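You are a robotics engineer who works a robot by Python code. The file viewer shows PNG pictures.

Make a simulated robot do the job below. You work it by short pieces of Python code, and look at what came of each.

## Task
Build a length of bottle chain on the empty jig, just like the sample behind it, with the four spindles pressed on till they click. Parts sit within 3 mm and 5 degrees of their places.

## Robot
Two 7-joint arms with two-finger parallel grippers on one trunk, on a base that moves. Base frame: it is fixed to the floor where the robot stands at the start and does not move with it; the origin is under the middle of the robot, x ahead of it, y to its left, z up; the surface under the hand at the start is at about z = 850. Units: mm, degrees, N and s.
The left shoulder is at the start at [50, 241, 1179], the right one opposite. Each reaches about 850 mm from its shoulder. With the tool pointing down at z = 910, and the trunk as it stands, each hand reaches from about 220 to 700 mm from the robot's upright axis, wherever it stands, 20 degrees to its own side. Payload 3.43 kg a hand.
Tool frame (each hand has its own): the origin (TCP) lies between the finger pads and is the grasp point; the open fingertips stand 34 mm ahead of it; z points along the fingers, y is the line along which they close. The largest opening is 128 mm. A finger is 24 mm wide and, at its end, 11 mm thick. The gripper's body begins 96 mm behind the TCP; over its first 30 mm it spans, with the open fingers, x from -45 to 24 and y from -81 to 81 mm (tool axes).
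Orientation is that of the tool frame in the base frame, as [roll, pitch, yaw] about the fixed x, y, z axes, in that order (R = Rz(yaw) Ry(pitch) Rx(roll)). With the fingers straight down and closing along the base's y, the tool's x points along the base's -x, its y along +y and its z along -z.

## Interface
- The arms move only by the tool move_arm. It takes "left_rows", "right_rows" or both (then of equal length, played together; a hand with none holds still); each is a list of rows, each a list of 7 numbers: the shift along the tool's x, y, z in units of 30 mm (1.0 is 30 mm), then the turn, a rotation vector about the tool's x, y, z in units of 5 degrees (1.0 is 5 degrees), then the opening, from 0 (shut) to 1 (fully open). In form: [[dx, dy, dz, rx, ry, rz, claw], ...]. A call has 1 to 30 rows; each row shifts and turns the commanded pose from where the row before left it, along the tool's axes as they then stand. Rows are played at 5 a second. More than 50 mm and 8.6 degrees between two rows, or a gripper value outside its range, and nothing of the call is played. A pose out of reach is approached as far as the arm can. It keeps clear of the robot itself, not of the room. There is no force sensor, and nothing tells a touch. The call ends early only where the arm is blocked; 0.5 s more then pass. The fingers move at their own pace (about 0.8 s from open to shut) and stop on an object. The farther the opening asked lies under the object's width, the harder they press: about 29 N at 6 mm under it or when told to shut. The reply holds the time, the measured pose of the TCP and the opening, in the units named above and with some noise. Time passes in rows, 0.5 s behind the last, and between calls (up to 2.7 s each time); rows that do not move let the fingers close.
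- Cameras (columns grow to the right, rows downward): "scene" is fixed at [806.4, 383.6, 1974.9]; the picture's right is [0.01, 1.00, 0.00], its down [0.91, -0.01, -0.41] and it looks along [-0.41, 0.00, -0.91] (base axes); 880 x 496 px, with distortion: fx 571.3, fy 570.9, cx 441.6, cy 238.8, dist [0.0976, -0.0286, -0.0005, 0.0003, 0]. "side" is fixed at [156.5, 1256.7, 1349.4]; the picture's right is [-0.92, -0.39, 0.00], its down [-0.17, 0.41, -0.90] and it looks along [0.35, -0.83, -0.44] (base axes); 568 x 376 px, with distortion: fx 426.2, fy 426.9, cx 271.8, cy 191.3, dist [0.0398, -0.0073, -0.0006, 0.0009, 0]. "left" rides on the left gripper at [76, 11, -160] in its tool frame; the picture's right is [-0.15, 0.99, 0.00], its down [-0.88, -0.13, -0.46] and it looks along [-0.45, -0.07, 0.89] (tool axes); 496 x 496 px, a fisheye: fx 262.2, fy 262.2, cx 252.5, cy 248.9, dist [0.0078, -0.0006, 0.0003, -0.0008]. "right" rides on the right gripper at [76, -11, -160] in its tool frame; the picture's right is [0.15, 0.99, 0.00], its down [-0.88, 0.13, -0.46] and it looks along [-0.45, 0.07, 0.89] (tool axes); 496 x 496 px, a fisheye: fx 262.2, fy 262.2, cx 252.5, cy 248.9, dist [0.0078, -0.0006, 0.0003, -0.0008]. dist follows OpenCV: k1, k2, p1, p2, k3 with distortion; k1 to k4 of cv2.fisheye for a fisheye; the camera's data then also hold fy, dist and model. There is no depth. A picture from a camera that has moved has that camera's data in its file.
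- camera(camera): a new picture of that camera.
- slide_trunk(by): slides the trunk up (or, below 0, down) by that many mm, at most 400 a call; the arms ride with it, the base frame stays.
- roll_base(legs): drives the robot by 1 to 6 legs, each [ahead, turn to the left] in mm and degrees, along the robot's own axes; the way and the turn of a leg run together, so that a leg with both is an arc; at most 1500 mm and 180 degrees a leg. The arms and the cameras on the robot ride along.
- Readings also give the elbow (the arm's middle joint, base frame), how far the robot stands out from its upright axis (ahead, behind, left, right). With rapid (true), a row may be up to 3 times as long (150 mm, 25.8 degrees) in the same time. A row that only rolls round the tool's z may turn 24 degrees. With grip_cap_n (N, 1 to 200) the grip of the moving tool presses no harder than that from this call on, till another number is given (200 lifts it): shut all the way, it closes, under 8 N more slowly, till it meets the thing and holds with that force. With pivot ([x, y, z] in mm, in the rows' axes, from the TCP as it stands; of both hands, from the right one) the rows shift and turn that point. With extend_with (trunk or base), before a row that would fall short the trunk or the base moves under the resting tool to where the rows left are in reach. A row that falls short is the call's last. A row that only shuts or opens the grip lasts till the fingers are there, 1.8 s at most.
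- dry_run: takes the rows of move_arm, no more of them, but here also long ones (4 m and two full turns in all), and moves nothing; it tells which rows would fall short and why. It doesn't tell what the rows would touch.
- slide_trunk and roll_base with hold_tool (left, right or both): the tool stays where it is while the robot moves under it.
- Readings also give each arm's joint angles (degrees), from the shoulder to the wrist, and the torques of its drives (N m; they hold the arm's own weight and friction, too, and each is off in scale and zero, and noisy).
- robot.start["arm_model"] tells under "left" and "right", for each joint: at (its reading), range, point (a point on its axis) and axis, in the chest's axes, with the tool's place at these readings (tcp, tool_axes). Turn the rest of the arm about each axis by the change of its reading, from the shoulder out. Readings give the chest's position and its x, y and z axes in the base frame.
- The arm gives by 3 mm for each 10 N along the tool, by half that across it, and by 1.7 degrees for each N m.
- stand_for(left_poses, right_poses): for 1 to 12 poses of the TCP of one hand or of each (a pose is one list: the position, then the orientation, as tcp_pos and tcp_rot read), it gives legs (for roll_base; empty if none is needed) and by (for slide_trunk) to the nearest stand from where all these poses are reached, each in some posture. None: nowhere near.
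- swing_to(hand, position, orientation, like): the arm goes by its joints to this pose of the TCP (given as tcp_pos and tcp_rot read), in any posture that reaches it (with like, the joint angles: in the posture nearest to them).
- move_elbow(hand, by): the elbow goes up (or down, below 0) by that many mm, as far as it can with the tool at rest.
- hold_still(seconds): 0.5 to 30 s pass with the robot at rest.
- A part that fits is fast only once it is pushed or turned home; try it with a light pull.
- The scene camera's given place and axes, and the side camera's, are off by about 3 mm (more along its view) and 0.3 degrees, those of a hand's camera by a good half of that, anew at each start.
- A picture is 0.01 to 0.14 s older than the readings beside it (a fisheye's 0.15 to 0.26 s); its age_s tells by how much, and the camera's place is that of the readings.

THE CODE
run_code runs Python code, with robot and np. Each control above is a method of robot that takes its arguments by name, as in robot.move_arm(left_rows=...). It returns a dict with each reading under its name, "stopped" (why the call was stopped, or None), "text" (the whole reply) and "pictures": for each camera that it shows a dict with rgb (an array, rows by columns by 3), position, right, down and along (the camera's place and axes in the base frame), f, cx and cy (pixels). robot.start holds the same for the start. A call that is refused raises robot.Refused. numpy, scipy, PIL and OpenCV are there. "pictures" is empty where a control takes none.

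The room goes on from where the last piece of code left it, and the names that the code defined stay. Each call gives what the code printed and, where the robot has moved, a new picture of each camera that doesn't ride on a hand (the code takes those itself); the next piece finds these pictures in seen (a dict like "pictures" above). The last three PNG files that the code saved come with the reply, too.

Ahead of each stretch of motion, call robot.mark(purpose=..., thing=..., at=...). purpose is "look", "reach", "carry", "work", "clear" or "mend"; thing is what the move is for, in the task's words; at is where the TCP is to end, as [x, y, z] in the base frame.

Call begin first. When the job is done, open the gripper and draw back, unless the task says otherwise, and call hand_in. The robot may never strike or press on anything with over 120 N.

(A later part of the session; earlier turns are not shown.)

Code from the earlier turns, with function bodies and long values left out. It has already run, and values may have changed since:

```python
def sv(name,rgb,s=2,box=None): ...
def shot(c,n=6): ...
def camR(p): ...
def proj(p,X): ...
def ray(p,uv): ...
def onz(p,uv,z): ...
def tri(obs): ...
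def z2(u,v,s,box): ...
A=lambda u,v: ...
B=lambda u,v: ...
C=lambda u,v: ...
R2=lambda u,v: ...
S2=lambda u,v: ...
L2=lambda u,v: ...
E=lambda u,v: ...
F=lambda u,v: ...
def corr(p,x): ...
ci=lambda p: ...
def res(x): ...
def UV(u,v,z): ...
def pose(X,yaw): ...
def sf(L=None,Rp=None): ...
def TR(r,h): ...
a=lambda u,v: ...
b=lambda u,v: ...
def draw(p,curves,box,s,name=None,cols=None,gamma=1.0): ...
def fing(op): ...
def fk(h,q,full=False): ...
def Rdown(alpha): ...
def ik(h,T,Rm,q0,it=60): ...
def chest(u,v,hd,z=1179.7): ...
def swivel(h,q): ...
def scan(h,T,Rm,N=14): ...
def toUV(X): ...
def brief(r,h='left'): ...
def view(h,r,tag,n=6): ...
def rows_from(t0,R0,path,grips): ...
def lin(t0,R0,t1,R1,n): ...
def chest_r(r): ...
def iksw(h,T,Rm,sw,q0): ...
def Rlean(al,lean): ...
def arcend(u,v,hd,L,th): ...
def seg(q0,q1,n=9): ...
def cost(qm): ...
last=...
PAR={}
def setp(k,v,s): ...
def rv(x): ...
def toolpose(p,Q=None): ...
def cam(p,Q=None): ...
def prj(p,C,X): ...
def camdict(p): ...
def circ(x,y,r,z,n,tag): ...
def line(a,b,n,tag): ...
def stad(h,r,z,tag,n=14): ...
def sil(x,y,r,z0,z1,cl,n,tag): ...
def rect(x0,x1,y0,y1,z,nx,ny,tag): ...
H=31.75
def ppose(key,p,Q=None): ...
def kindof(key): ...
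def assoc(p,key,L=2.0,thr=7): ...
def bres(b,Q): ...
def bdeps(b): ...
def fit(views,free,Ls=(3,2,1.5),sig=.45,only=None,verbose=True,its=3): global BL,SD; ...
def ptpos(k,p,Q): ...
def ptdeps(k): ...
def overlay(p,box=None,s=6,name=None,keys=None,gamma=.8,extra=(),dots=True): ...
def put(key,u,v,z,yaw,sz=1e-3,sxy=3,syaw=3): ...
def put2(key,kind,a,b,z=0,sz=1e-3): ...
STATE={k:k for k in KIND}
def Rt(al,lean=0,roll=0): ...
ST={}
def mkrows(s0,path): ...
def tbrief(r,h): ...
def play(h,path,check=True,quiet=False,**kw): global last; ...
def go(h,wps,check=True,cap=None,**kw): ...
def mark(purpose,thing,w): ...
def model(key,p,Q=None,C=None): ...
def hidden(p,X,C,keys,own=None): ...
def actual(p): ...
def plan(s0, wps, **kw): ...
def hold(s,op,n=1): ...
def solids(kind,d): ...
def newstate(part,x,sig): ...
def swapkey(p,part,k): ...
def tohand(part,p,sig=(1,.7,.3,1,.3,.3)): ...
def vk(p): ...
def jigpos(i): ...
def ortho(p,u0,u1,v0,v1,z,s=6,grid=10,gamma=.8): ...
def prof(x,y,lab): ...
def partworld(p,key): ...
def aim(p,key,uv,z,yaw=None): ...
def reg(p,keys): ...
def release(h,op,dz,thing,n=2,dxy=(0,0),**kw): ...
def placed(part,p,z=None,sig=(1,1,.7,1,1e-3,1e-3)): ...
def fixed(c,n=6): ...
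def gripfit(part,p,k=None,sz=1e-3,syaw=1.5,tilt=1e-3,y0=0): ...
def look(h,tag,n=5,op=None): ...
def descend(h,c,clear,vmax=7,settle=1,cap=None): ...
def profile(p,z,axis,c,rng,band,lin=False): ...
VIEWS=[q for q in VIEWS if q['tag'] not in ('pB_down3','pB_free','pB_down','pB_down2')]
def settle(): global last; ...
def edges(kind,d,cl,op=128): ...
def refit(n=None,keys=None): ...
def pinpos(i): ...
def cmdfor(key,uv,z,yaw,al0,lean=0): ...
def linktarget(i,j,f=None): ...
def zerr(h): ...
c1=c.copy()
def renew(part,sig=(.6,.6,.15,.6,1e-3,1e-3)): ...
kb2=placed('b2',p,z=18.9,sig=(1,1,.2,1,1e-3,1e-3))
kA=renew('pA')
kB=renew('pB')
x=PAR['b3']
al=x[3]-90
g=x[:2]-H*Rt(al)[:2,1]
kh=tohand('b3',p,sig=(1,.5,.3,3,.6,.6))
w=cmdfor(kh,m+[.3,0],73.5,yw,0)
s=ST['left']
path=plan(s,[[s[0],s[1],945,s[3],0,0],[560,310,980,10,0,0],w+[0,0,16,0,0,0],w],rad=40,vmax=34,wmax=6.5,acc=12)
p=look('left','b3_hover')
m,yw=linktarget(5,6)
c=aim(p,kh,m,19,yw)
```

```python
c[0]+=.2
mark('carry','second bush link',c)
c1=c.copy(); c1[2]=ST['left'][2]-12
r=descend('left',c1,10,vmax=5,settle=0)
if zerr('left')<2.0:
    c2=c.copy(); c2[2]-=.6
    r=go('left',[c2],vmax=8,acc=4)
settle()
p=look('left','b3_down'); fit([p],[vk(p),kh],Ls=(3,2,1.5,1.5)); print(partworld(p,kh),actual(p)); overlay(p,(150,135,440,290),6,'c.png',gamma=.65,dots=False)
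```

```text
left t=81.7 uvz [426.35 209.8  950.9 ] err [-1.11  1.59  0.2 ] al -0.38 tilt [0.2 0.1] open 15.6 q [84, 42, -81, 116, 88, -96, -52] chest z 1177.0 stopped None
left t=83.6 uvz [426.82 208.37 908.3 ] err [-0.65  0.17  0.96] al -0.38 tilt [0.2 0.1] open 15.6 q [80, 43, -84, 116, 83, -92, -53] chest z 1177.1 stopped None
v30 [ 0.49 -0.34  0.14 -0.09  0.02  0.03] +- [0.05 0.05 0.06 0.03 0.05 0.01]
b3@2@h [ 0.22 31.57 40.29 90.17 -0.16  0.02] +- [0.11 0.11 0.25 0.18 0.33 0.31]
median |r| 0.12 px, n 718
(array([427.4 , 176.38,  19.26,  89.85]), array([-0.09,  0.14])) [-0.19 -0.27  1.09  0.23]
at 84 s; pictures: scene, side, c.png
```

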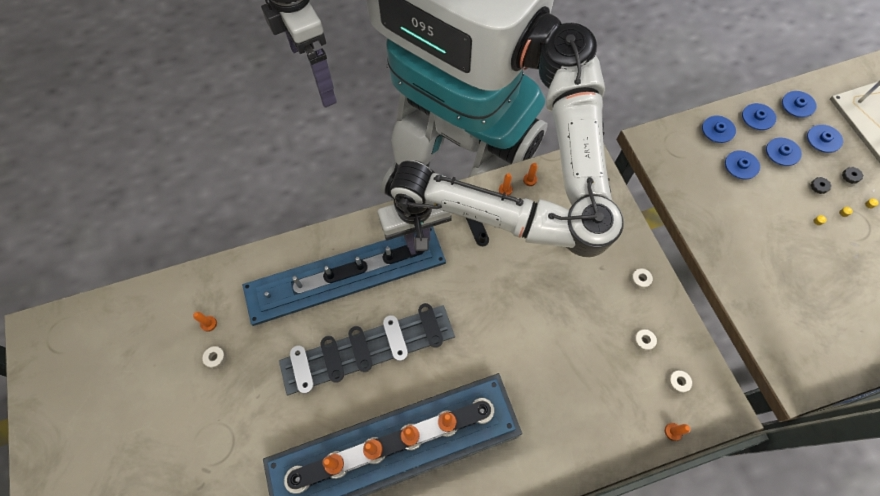

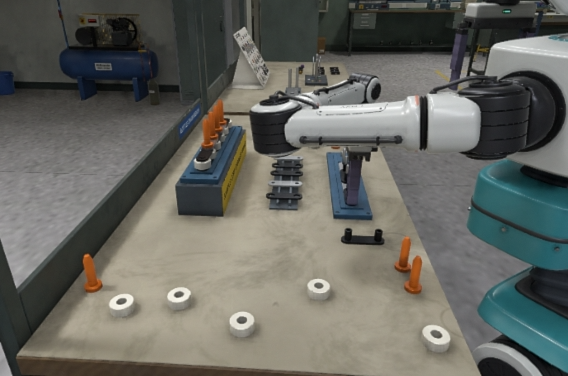

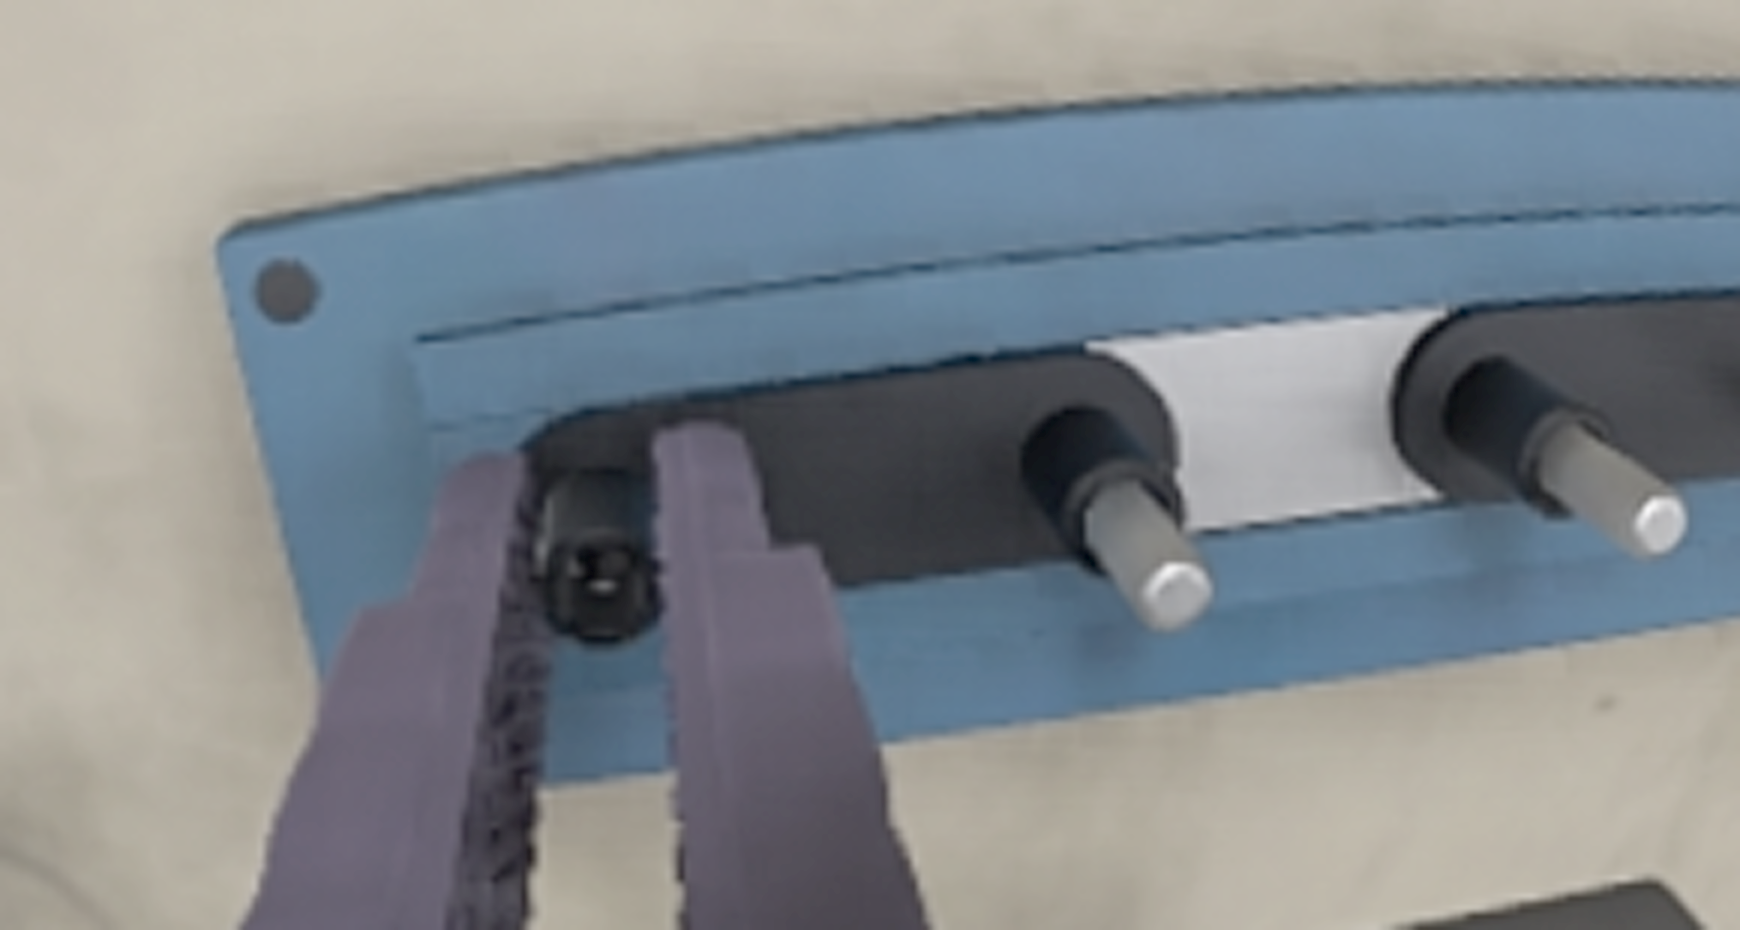

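```python
kb3=placed('b3',p,z=18.9,sig=(1,1,.2,1,1e-3,1e-3)); kB=renew('pB'); kb2=renew('b2')
r=release('left',32,56,'second bush link')
p=look('left','b3_after'); fit([p],[vk(p),kb3,kb2,kB],Ls=(3,2,1.5)); overlay(p,(150,135,440,280),6,'a.png',gamma=.65)
def pick_roller(h,part,al,via,lean=0,thing='roller'):
    x=PAR[STATE[part]]; zt=848.85+3.5+34*np.cos(np.radians(lean))+12*abs(np.sin(np.radians(lean)))
    zc=848.85+10; ax=Rt(al,lean)[:,2]; g=np.r_[x[:2],zc]-ax*(zt-zc)/-ax[2]
    w=[g[0],g[1],g[2],al,lean,58]; mark('reach',thing,w)
    path=plan(ST[h],via+[[g[0],g[1],940,al,lean,58],w],rad=60,vmax=40); print('rows',len(path))
    r=play(h,np.vstack([path,hold(w,58),hold(w,0)]))
    p=look(h,part+'_grip'); k=gripfit(part,p,syaw=1e-3,sz=.1,tilt=1e-3)
    overlay(p,(190,180,330,300),6,'b.png'); return p,tohand(part,p,sig=(1,.5,.25,1e-3,.3,.3))
p,kh=pick_roller('left','r3',20,[[560,330,965,8,0,58]])
```

```text
left t=86.4 uvz [427.76 206.15 963.9 ] err [ 0.29 -2.05  0.56] al -0.88 tilt [0.2 0.1] open 32.2 q [84, 42, -80, 116, 88, -98, -53] chest z 1184.0 stopped None
v31 [-0.6   1.79 -0.58 -0.07  0.01  0.08] +- [0.09 0.06 0.07 0.02 0.04 0.01]
b3@3 [427.07 176.11  18.92  89.78   0.     0.  ] +- [0.1  0.12 0.19 0.17 0.   0.  ]
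b2@4 [427.66  49.9   18.93 -90.59   0.     0.  ] +- [0.09 0.14 0.14 0.14 0.   0.  ]
pB@9 [427.35 113.16  14.12  90.46   0.     0.  ] +- [0.11 0.15 0.15 0.21 0.   0.  ]
median |r| 0.11 px, n 1029
rows 16
left t=91.1 uvz [637.62 622.05 888.  ] err [ 0.65 -0.01  1.65] al 19.92 tilt [-0.03  0.09] open 38.1 q [78, 123, -96, 116, 89, -72, -113] chest z 1184.3 stopped None
median |r| 0.13 px, n 72
v32 [ 0.73 -0.35 -0.8   0.02  0.02 -0.01] +- [0.14 0.22 0.33 0.1  0.09 0.09]
r3@1 [637.36 621.39   0.01   0.     0.     0.  ] +- [0.23 0.23 0.1  0.   0.   0.  ]
median |r| 0.19 px, n 135
actual-cmd [ 1.37 -0.36  0.85 -0.14]
in hand r3@2@h [ -1.02   0.07  38.32 -19.86  -0.17  -0.02]
at 91 s; pictures: scene, side, a.png, b.png
```

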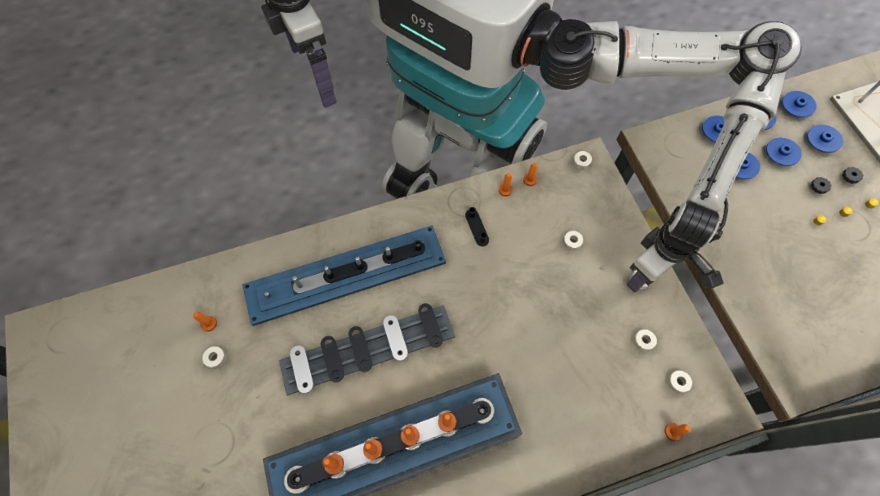

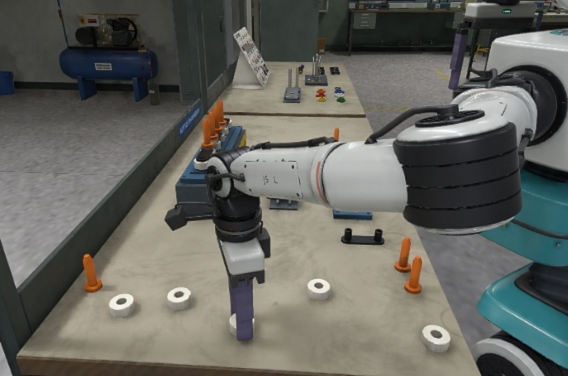

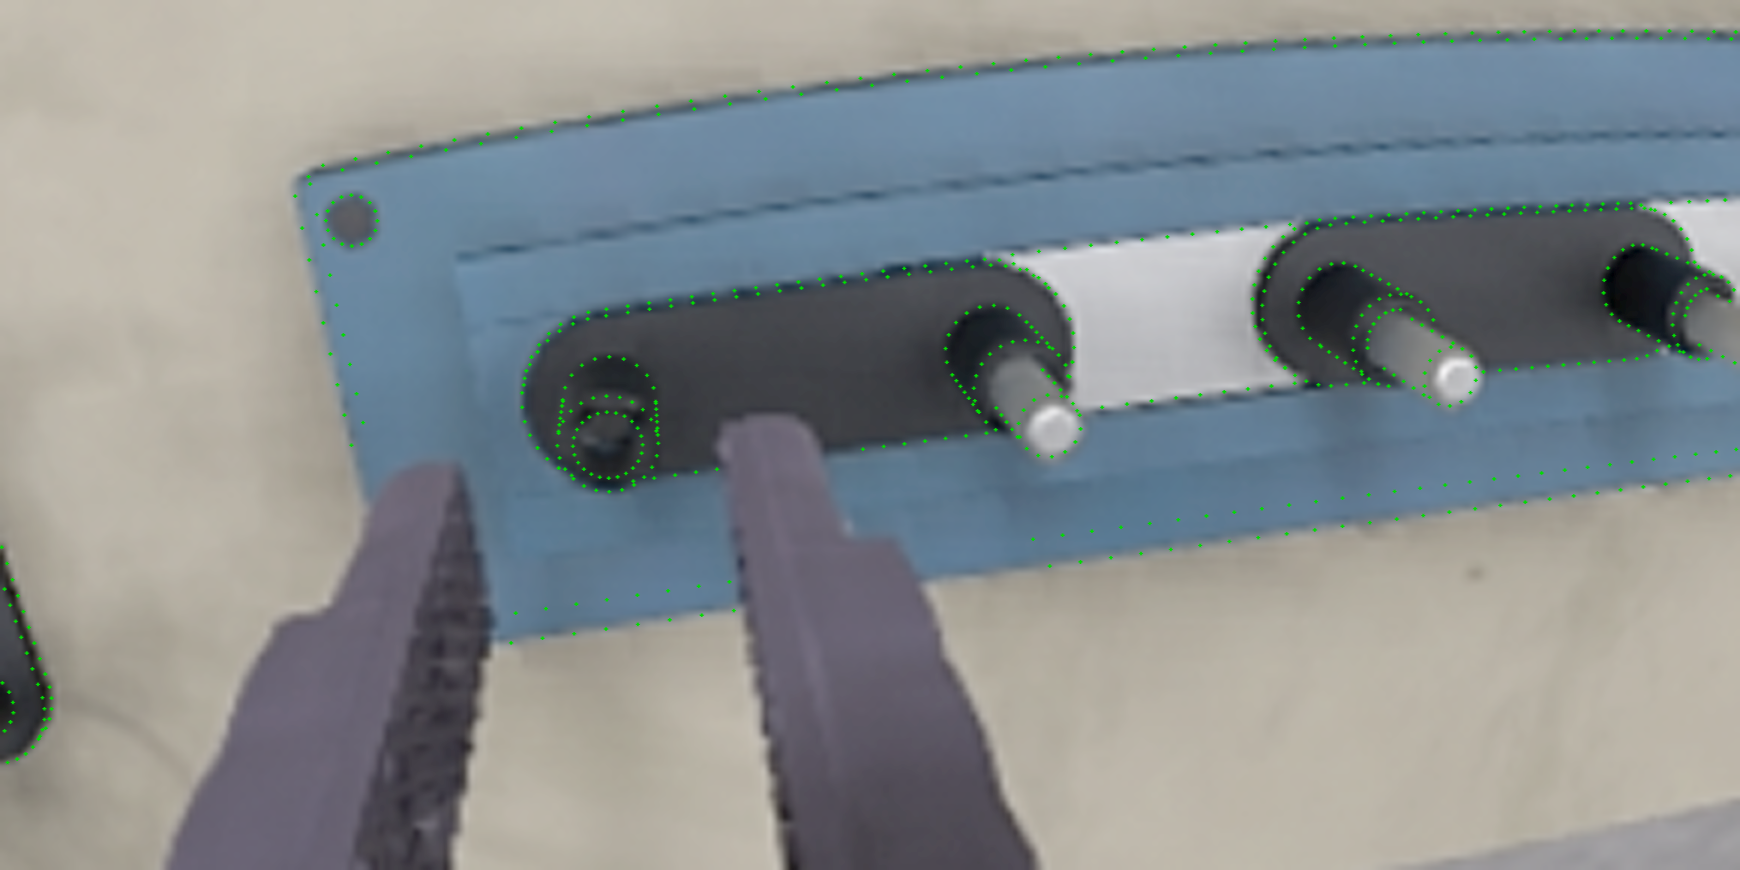

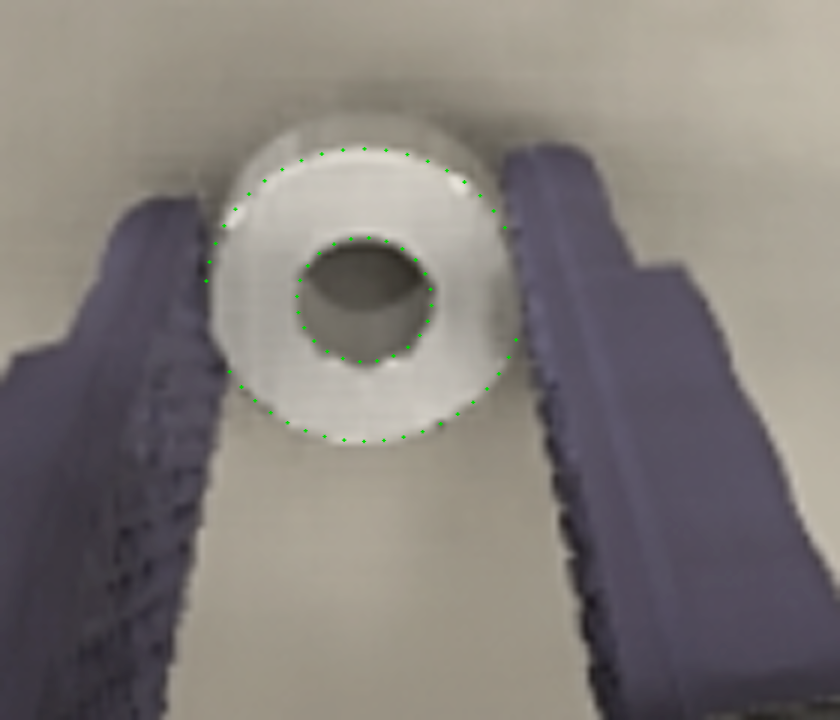

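```python
BUSH={1:'b1',2:'b1',3:'b2',4:'b2',5:'b3',6:'b3'}
def bushpos(i):
    x=PAR[STATE[BUSH[i]]]; a=np.radians(x[3]); d=np.array([np.cos(a),np.sin(a)]); d*=np.sign(d[1])
    return x[:2]+(H if i%2==0 else -H)*d
def hover_roller(h,kh,i,via,al=0,lean=0,thing='roller'):
    w=cmdfor(kh,bushpos(i),52,None,al,lean); s=ST[h]; mark('carry',thing,w); up=s.copy(); up[2]=945
    if i in(1,6): path=plan(s,[up]+via+[w+[0,0,30,0,0,0],w],rad=40,vmax=36,wmax=6.5,acc=12)
    else:
        w1=w+[0,0,25,0,0,0]; path=plan(s,[up]+via+[w1+[0,0,12,0,0,0],w1],rad=40,vmax=36,wmax=6.5,acc=12)
        path=np.vstack([path,plan(w1,[w],vmax=10,acc=5)])
    print('rows',len(path)); r=play(h,path); settle()
    p=look(h,kh+'_hover'); fit([p],[vk(p),kh],Ls=(3,2,1.5,1.5)); print(actual(p))
    overlay(p,(170,150,400,290),7,'c.png',gamma=.65); return p,aim(p,kh,bushpos(i),23.6)
p,c=hover_roller('left',kh,3,[[590,340,975,10,0,0]])
```

```text
rows 28
left t=97.0 uvz [428.79  18.44 938.8 ] err [ 0.44  0.21 -0.39] al 0.12 tilt [ 0.2 -0.3] open 38.1 q [83, 10, -80, 65, 80, -94, -72] chest z 1188.0 stopped None
v33 [-0.21 -1.27  0.4  -0.02  0.12  0.04] +- [0.06 0.05 0.06 0.02 0.04 0.01]
r3@2@h [ -0.96  -0.07  38.3  -19.86  -0.2   -0.  ] +- [0.15 0.12 0.23 0.   0.29 0.28]
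median |r| 0.10 px, n 1102
[-0.05 -0.96  0.11  0.15]
part [427.35  17.11  52.13 -19.71] tilt [-0.01  0.52] target [427.33  18.15] None shift [ -0.01   1.05 -28.53   0.  ]
at 98 s; pictures: scene, side, c.png
```

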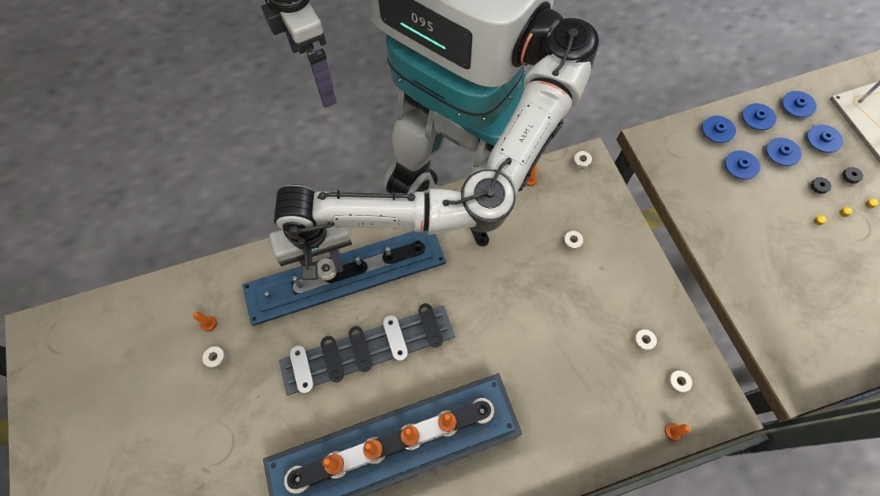

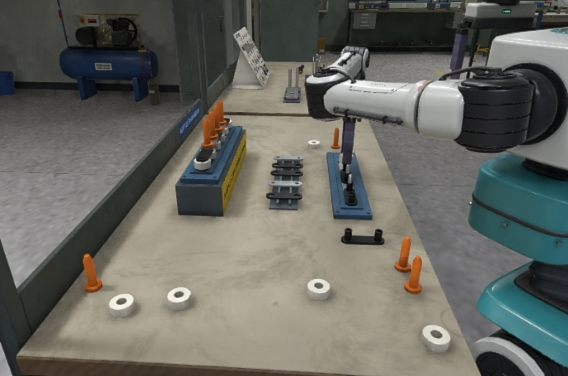

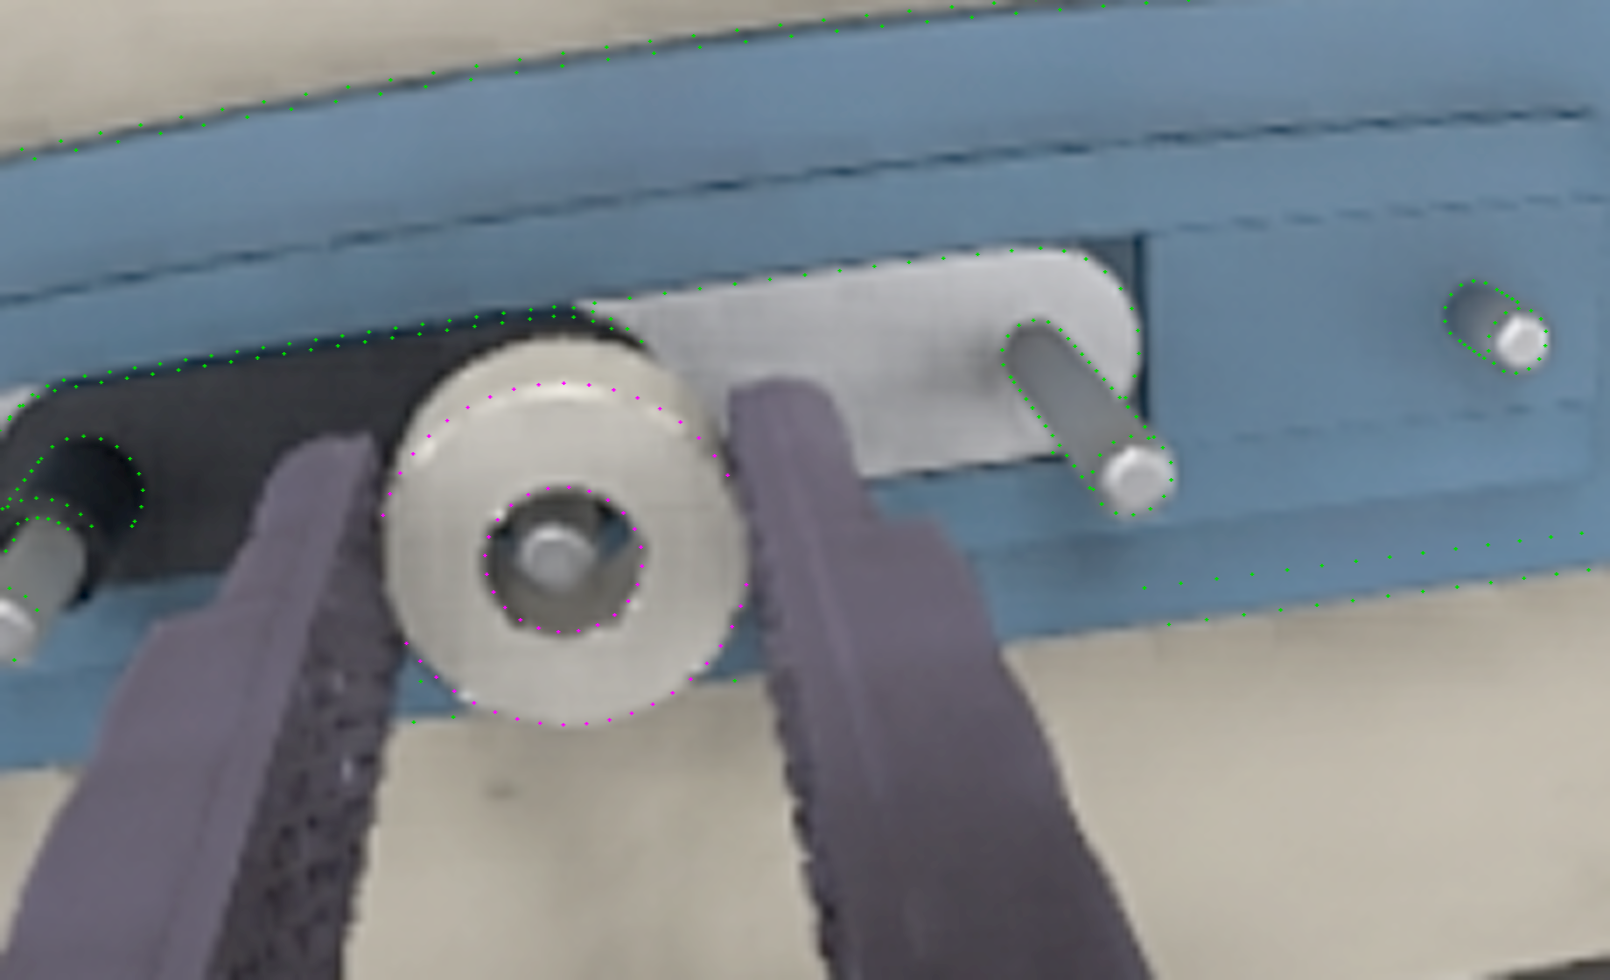

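```python
def slide(h,c,first,thing,kh,over=.6,vmax=9,box=(170,150,400,290)):
    mark('carry',thing,c); s=ST[h]
    a=c.copy(); a[2]=s[2]-1; b=c.copy(); b[2]=s[2]-first
    r=play(h,np.vstack([[a],plan(a,[b],vmax=4.5,acc=3.5)]))
    ok=zerr(h)<2.2
    if ok:
        c2=c.copy(); c2[2]-=over; r=go(h,[c2],vmax=vmax,acc=5)
    else: settle()
    p=look(h,kh+'_down'); p['unsettled']=True; fit([p],[vk(p),kh],Ls=(3,2,1.5,1.5)); VIEWS.pop(); print('OK' if ok else 'HELD UP',partworld(p,kh),actual(p)); overlay(p,box,6,'c.png',gamma=.65,dots=False); return p,ok
p,ok=slide('left',c,11,'roller',kh)
```

```text
left t=98.9 uvz [427.78  19.2  928.1 ] err [-0.56 -0.07 -0.09] al 0.12 tilt [ 0.2 -0.3] open 38.1 q [82, 10, -81, 66, 80, -94, -71] chest z 1188.0 stopped None
left t=100.3 uvz [428.04  19.64 910.9 ] err [-0.3   0.37  0.84] al 0.12 tilt [ 0.2 -0.2] open 38.1 q [82, 10, -83, 65, 80, -91, -72] chest z 1185.2 stopped None
v34 [-0.02 -0.25  0.17 -0.08  0.06  0.03] +- [0.04 0.04 0.05 0.02 0.04 0.01]
r3@2@h [ -1.01   0.06  38.25 -19.86  -0.19   0.1 ] +- [0.15 0.13 0.23 0.   0.29 0.28]
median |r| 0.11 px, n 961
OK (array([427.03,  19.16,  23.95, -19.7 ]), array([0.06, 0.44])) [-0.33  0.12  1.01  0.16]
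at 100 s; pictures: scene, side, c.png
```

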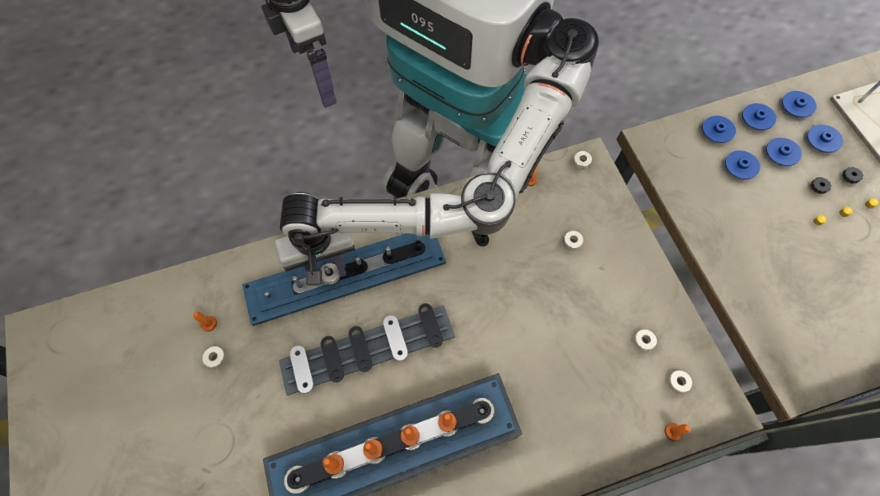

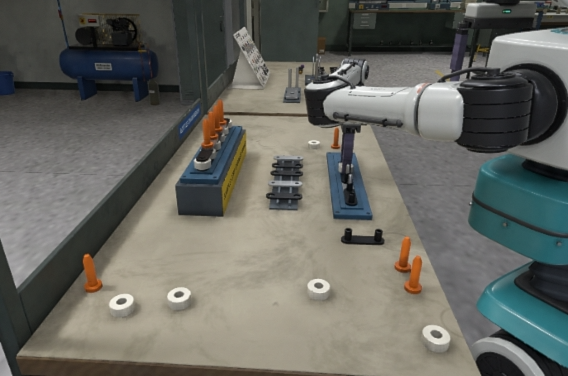

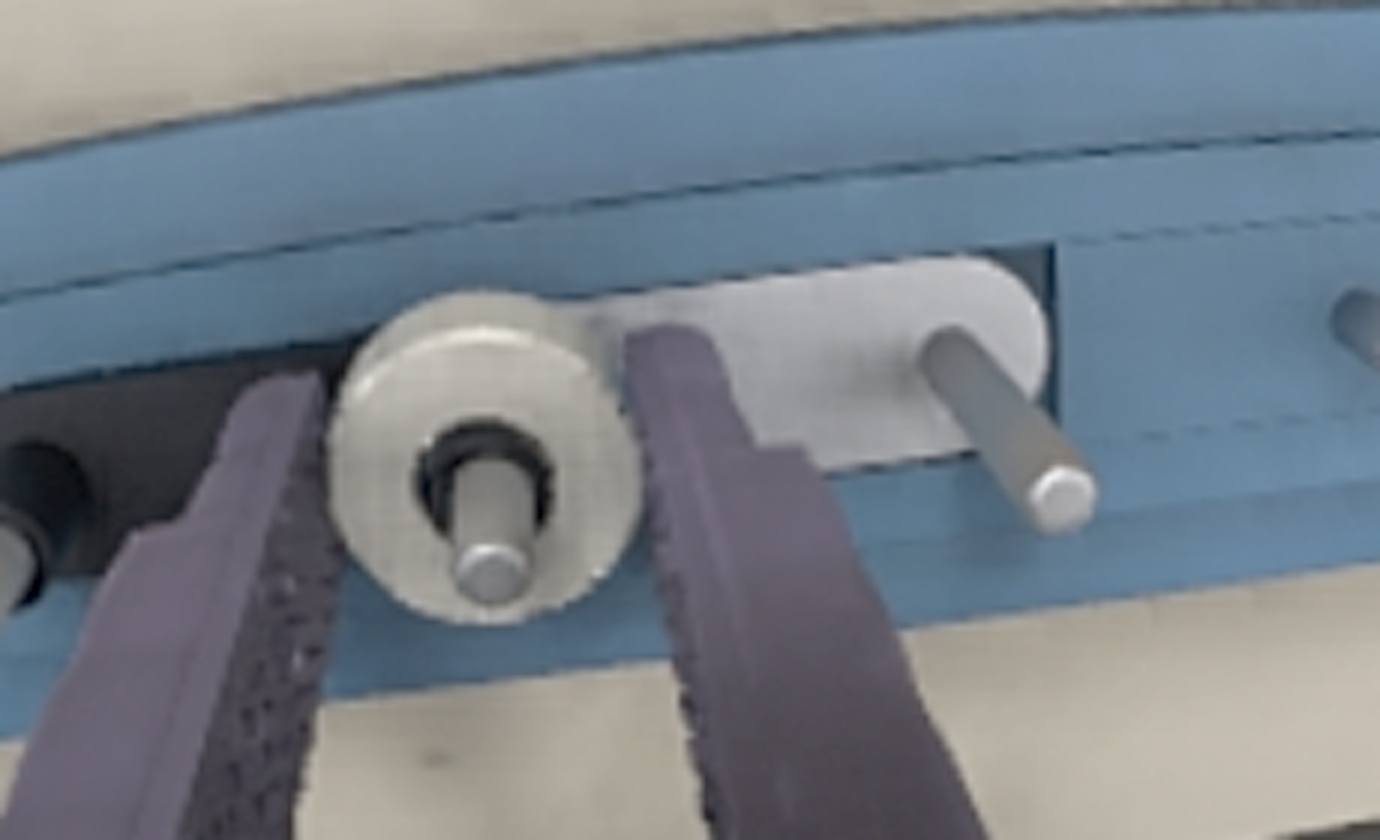

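```python
EM={'left':np.array([-.3,-.15])}
_aim0=aim
def aim(p,key,uv,z,yaw=None,k=.35):
    c=_aim0(p,key,uv,z,yaw); h=p['hand']
    if h in EM: c[:2]+=(1-k)*(actual(p)[:2]-EM[h]); print('blended shift',c[:2]-p['cmd'][:2])
    return c
def after_roller(h,part,p,dz=52,keys=('pA','pB','b2','b3')):
    ks=[placed(part,p,z=23.7,sig=(1,1,.3,1e-3,1e-3,1e-3))]+[renew(q,(.4,.4,.1,.4,1e-3,1e-3)) for q in keys]
    r=release(h,54,dz,'roller')
    q=look(h,part+'_after'); fit([q],[vk(q)]+ks,Ls=(3,2,1.5)); overlay(q,(130,135,420,280),5,'a.png',gamma=.65); return q
p=after_roller('left','r3',p)
p,kh=pick_roller('left','r4',25,[[590,300,962,10,0,58]])
print('grip',last['left_opening'])
if 36<last['left_opening']<41: p,c=hover_roller('left',kh,4,[[590,320,975,10,0,0]])
```

```text
left t=102.4 uvz [428.64  19.23 961.6 ] err [ 0.29 -0.04 -0.46] al 0.12 tilt [ 0.2 -0.2] open 54.1 q [86, 10, -80, 65, 82, -96, -71] chest z 1185.3 stopped None
v35 [-0.17 -0.78 -1.48 -0.03  0.1   0.02] +- [0.08 0.06 0.07 0.02 0.04 0.01]
r3@3 [427.06  19.26  23.82 -19.7    0.     0.  ] +- [0.14 0.11 0.28 0.   0.   0.  ]
pA@5 [427.08 -13.5   14.22  90.5    0.     0.  ] +- [0.1  0.09 0.1  0.19 0.   0.  ]
pB@10 [427.24 113.4   14.13  90.68   0.     0.  ] +- [0.12 0.2  0.1  0.2  0.   0.  ]
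b2@5 [427.33  50.2   18.95 -90.7    0.     0.  ] +- [0.12 0.15 0.1  0.25 0.   0.  ]
b3@4 [426.97 176.43  18.95  89.76   0.     0.  ] +- [0.08 0.13 0.1  0.13 0.   0.  ]
median |r| 0.10 px, n 1315
rows 20
left t=108.0 uvz [753.55 569.66 886.6 ] err [-0.26  0.87  0.25] al 24.82 tilt [0.01 0.22] open 38.3 q [68, 102, -83, 90, 94, -76, -113] chest z 1176.1 stopped None
median |r| 0.12 px, n 104
v36 [-0.3  -0.43 -0.16 -0.02  0.04  0.01] +- [0.07 0.12 0.28 0.1  0.08 0.05]
r4@1 [754.04 569.67  -0.01   0.     0.     0.  ] +- [0.16 0.15 0.1  0.   0.   0.  ]
median |r| 0.20 px, n 166
actual-cmd [-0.56  0.44  0.09 -0.16]
in hand r4@2@h [  0.88   0.03  37.58 -24.84  -0.15   0.04]
grip 38.3
rows 27
left t=113.8 uvz [427.16  81.37 939.3 ] err [ 0.32 -0.61  0.85] al -0.18 tilt [ 0.1 -0.4] open 38.3 q [82, 22, -79, 86, 82, -97, -63] chest z 1180.9 stopped None
v37 [-0.66  0.23 -0.39  0.04  0.06  0.06] +- [0.06 0.05 0.05 0.02 0.04 0.01]
r4@2@h [  0.84   0.01  37.56 -24.84  -0.16   0.02] +- [0.16 0.12 0.24 0.   0.29 0.28]
median |r| 0.10 px, n 1086
[-0.4  -0.26  0.36 -0.07]
part [427.31  81.5   52.39 -24.91] tilt [-0.02  0.5 ] target [427.72  81.95] None shift [  0.41   0.46 -28.79   0.  ]
blended shift [0.35 0.39]
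at 114 s; pictures: scene, side, a.png, b.png, c.png
```

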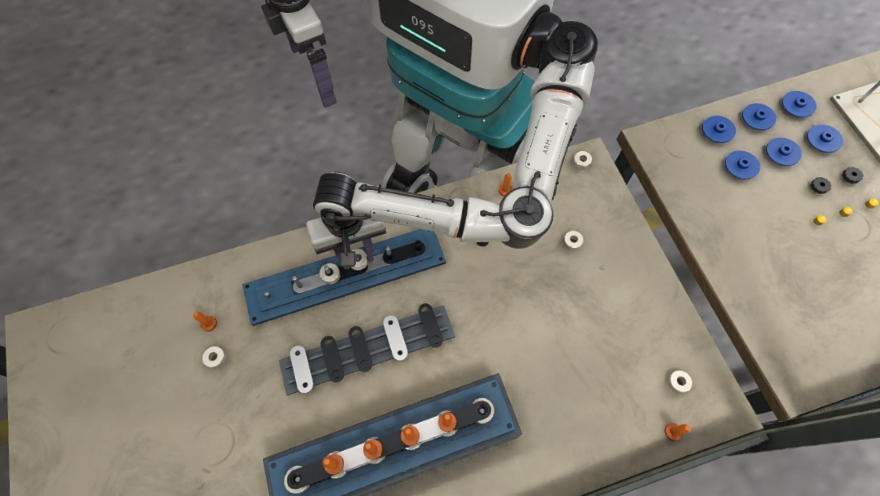

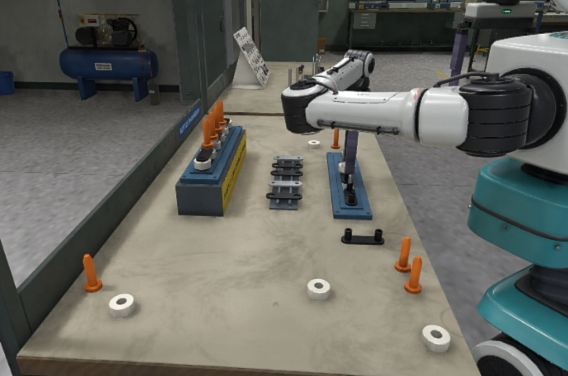

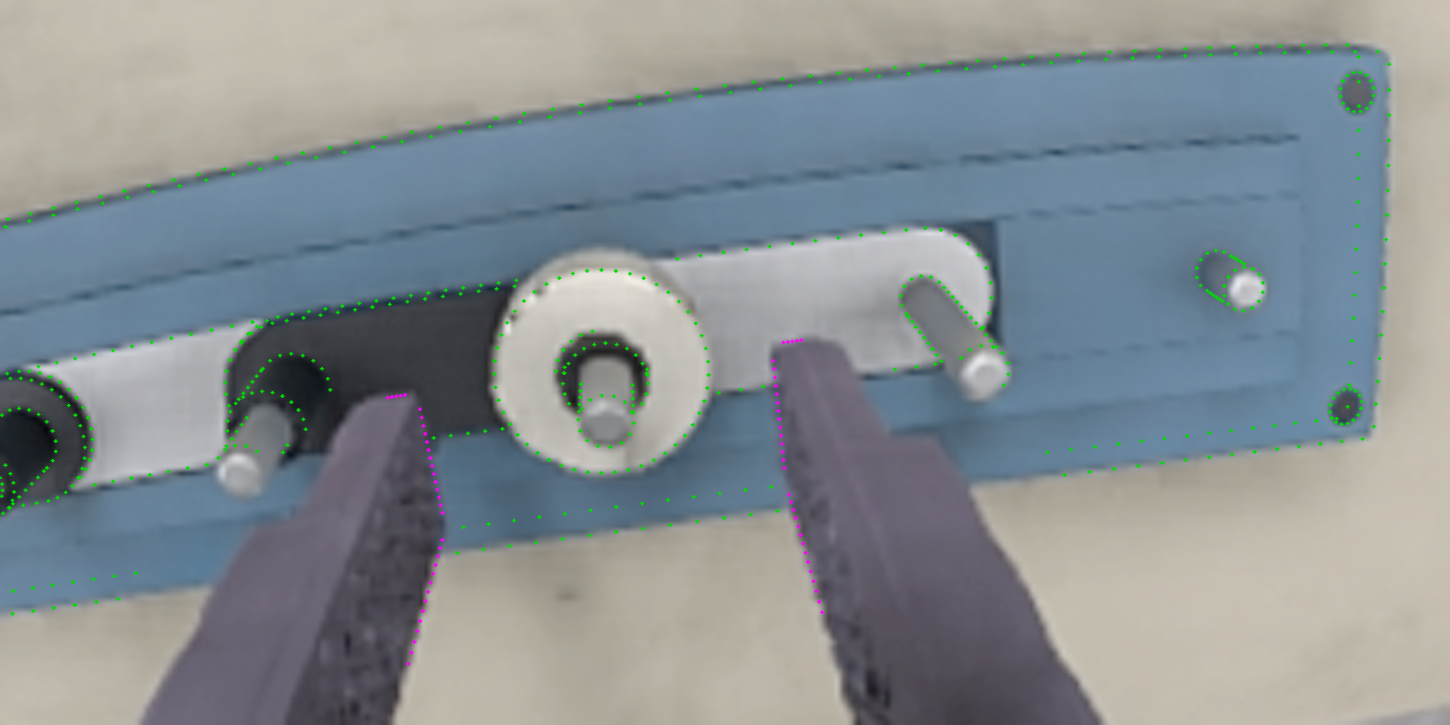

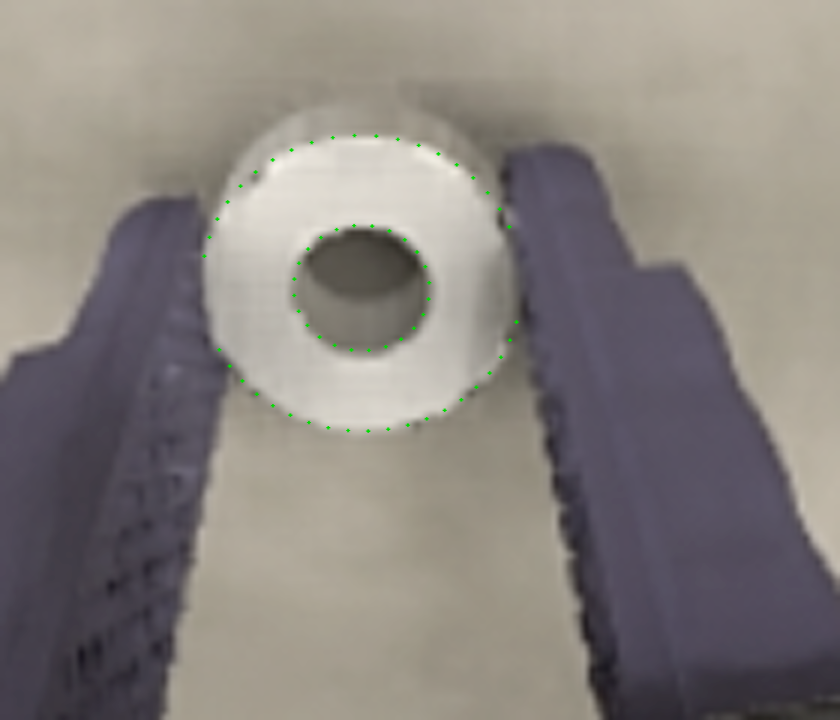

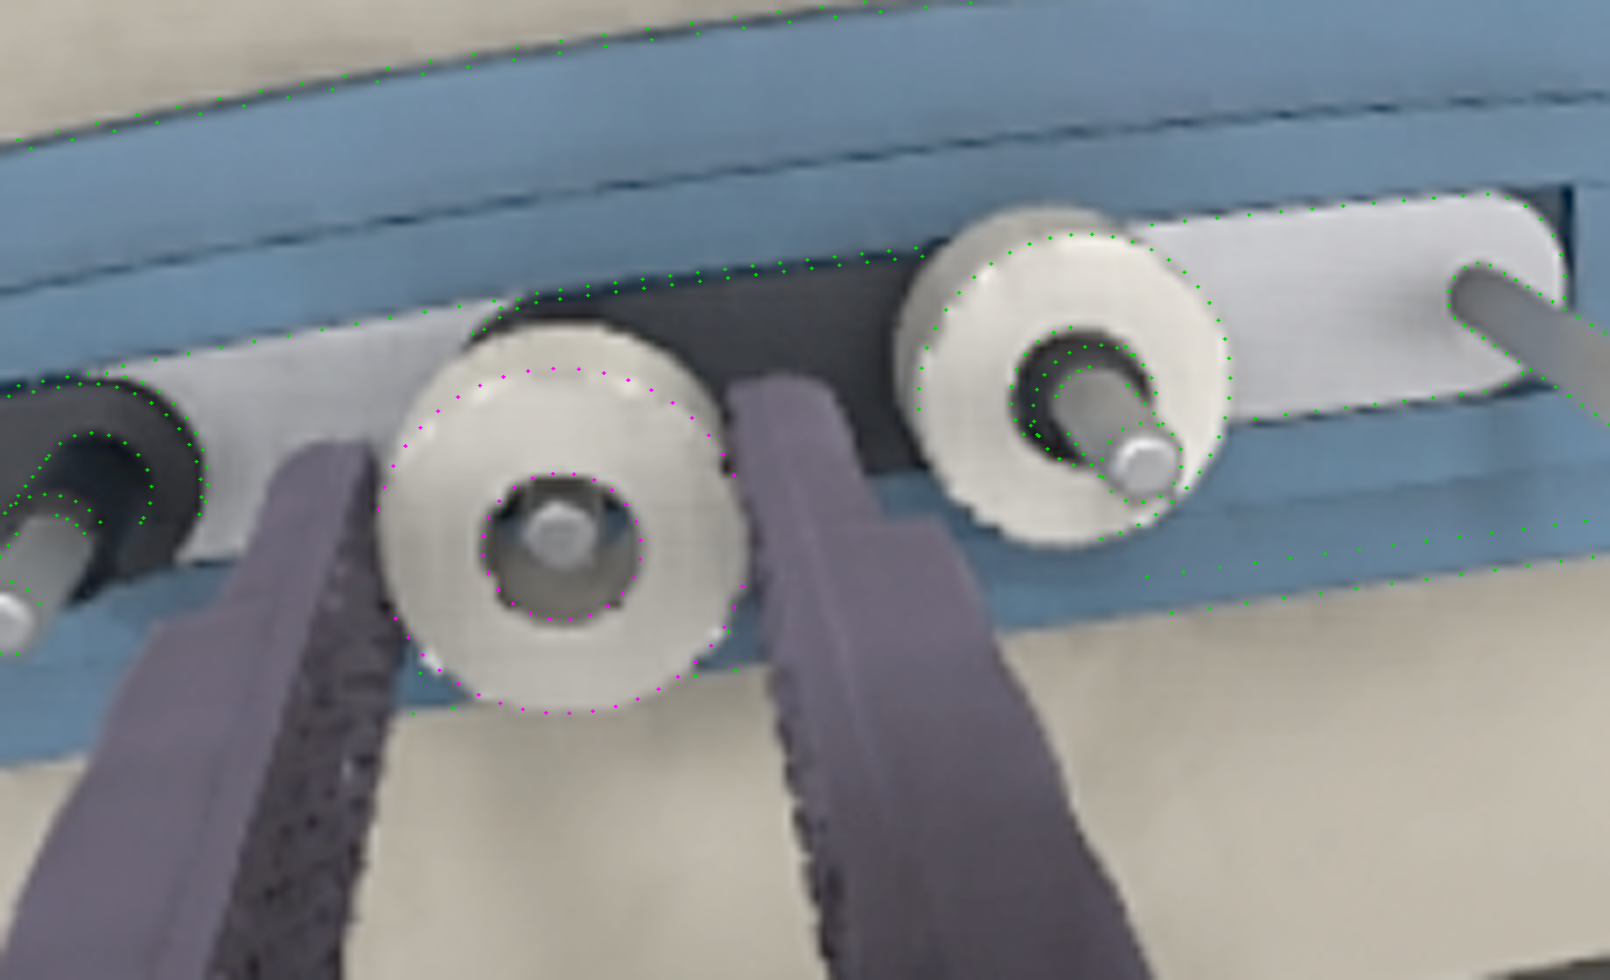

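```python
_cmdfor0=cmdfor
def cmdfor(key,uv,z,yaw,al0,lean=0,h='left'):
    c=_cmdfor0(key,uv,z,yaw,al0,lean); c[:2]-=EM.get(h,0); return c
p,ok=slide('left',c,11,'roller',kh)
if ok and abs(partworld(p,kh)[0][2]-23.8)<1.5:
    p=after_roller('left','r4',p)
    p,kh=pick_roller('left','r5',55,[[600,350,962,20,0,58]])
    if 36<last['left_opening']<41: p,c=hover_roller('left',kh,5,[[590,340,975,15,0,0]])
```

```text
left t=115.5 uvz [425.28  83.28 928.6 ] err [-1.92  0.91  1.15] al -0.18 tilt [ 0.1 -0.3] open 38.3 q [81, 22, -80, 86, 81, -96, -63] chest z 1180.9 stopped None
left t=116.7 uvz [426.76  82.04 911.  ] err [-0.44 -0.33  1.94] al -0.18 tilt [ 0.1 -0.4] open 38.3 q [79, 22, -81, 86, 79, -94, -63] chest z 1181.0 stopped None
v38 [-0.24 -0.3   0.36  0.    0.07  0.07] +- [0.04 0.04 0.05 0.01 0.04 0.01]
r4@2@h [  0.88   0.14  37.54 -24.84  -0.17   0.1 ] +- [0.15 0.13 0.23 0.   0.29 0.28]
median |r| 0.10 px, n 968
OK (array([427.43,  81.39,  24.96, -24.92]), array([0.05, 0.49])) [-0.68 -0.63  2.3  -0.07]
left t=118.8 uvz [427.48  80.74 962.6 ] err [ 0.29 -1.63  1.54] al -0.18 tilt [ 0.1 -0.4] open 54.1 q [83, 22, -77, 86, 83, -99, -63] chest z 1180.9 stopped None
v39 [-0.03  0.23 -1.4  -0.04 -0.01  0.01] +- [0.08 0.06 0.06 0.02 0.04 0.01]
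r4@3 [427.14  81.57  23.8  -24.92   0.     0.  ] +- [0.14 0.11 0.28 0.   0.   0.  ]
pA@6 [427.14 -13.36  14.22  90.47   0.     0.  ] +- [0.11 0.13 0.1  0.19 0.   0.  ]
pB@11 [427.19 113.5   14.13  90.37   0.     0.  ] +- [0.12 0.12 0.1  0.24 0.   0.  ]
b2@6 [427.47  50.07  18.97 -90.66   0.     0.  ] +- [0.11 0.16 0.1  0.22 0.   0.  ]
b3@5 [427.08 176.56  18.95  89.89   0.     0.  ] +- [0.09 0.12 0.1  0.17 0.   0.  ]
median |r| 0.11 px, n 1271
rows 21
left t=124.4 uvz [845.2  592.51 886.6 ] err [-0.05  0.04  0.25] al 55.02 tilt [-0.09 -0.3 ] open 38.4 q [64, 87, -74, 57, 95, -81, -102] chest z 1175.7 stopped None
median |r| 0.11 px, n 54
v40 [ 0.98  0.1  -0.29  0.01 -0.01  0.03] +- [0.12 0.26 0.39 0.1  0.09 0.1 ]
r5@1 [845.85 592.1    0.01   0.     0.     0.  ] +- [0.2  0.22 0.1  0.   0.   0.  ]
median |r| 0.20 px, n 118
actual-cmd [ 0.93  0.13 -0.04  0.03]
in hand r5@2@h [ -0.46  -0.08  37.44 -55.03   0.16  -0.22]
rows 27
left t=130.3 uvz [428.42 145.66 937.8 ] err [ 0.64  0.77 -0.5 ] al 0.02 tilt [-0.  0.] open 38.4 q [79, 32, -77, 102, 82, -99, -58] chest z 1178.4 stopped None
v41 [-0.16 -1.84  0.41  0.05  0.09  0.02] +- [0.06 0.05 0.06 0.02 0.04 0.01]
r5@2@h [ -0.38  -0.12  37.38 -55.03   0.15  -0.14] +- [0.15 0.12 0.24 0.   0.29 0.28]
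median |r| 0.11 px, n 996
[ 0.58 -1.1  -0.19  0.06]
part [427.86 143.98  51.86 -54.97] tilt [ 0.04 -0.26] target [427.02 144.81] None shift [ -0.84   0.83 -28.26   0.  ]
blended shift [-0.27  0.21]
at 131 s; pictures: scene, side, a.png, b.png, c.png
```

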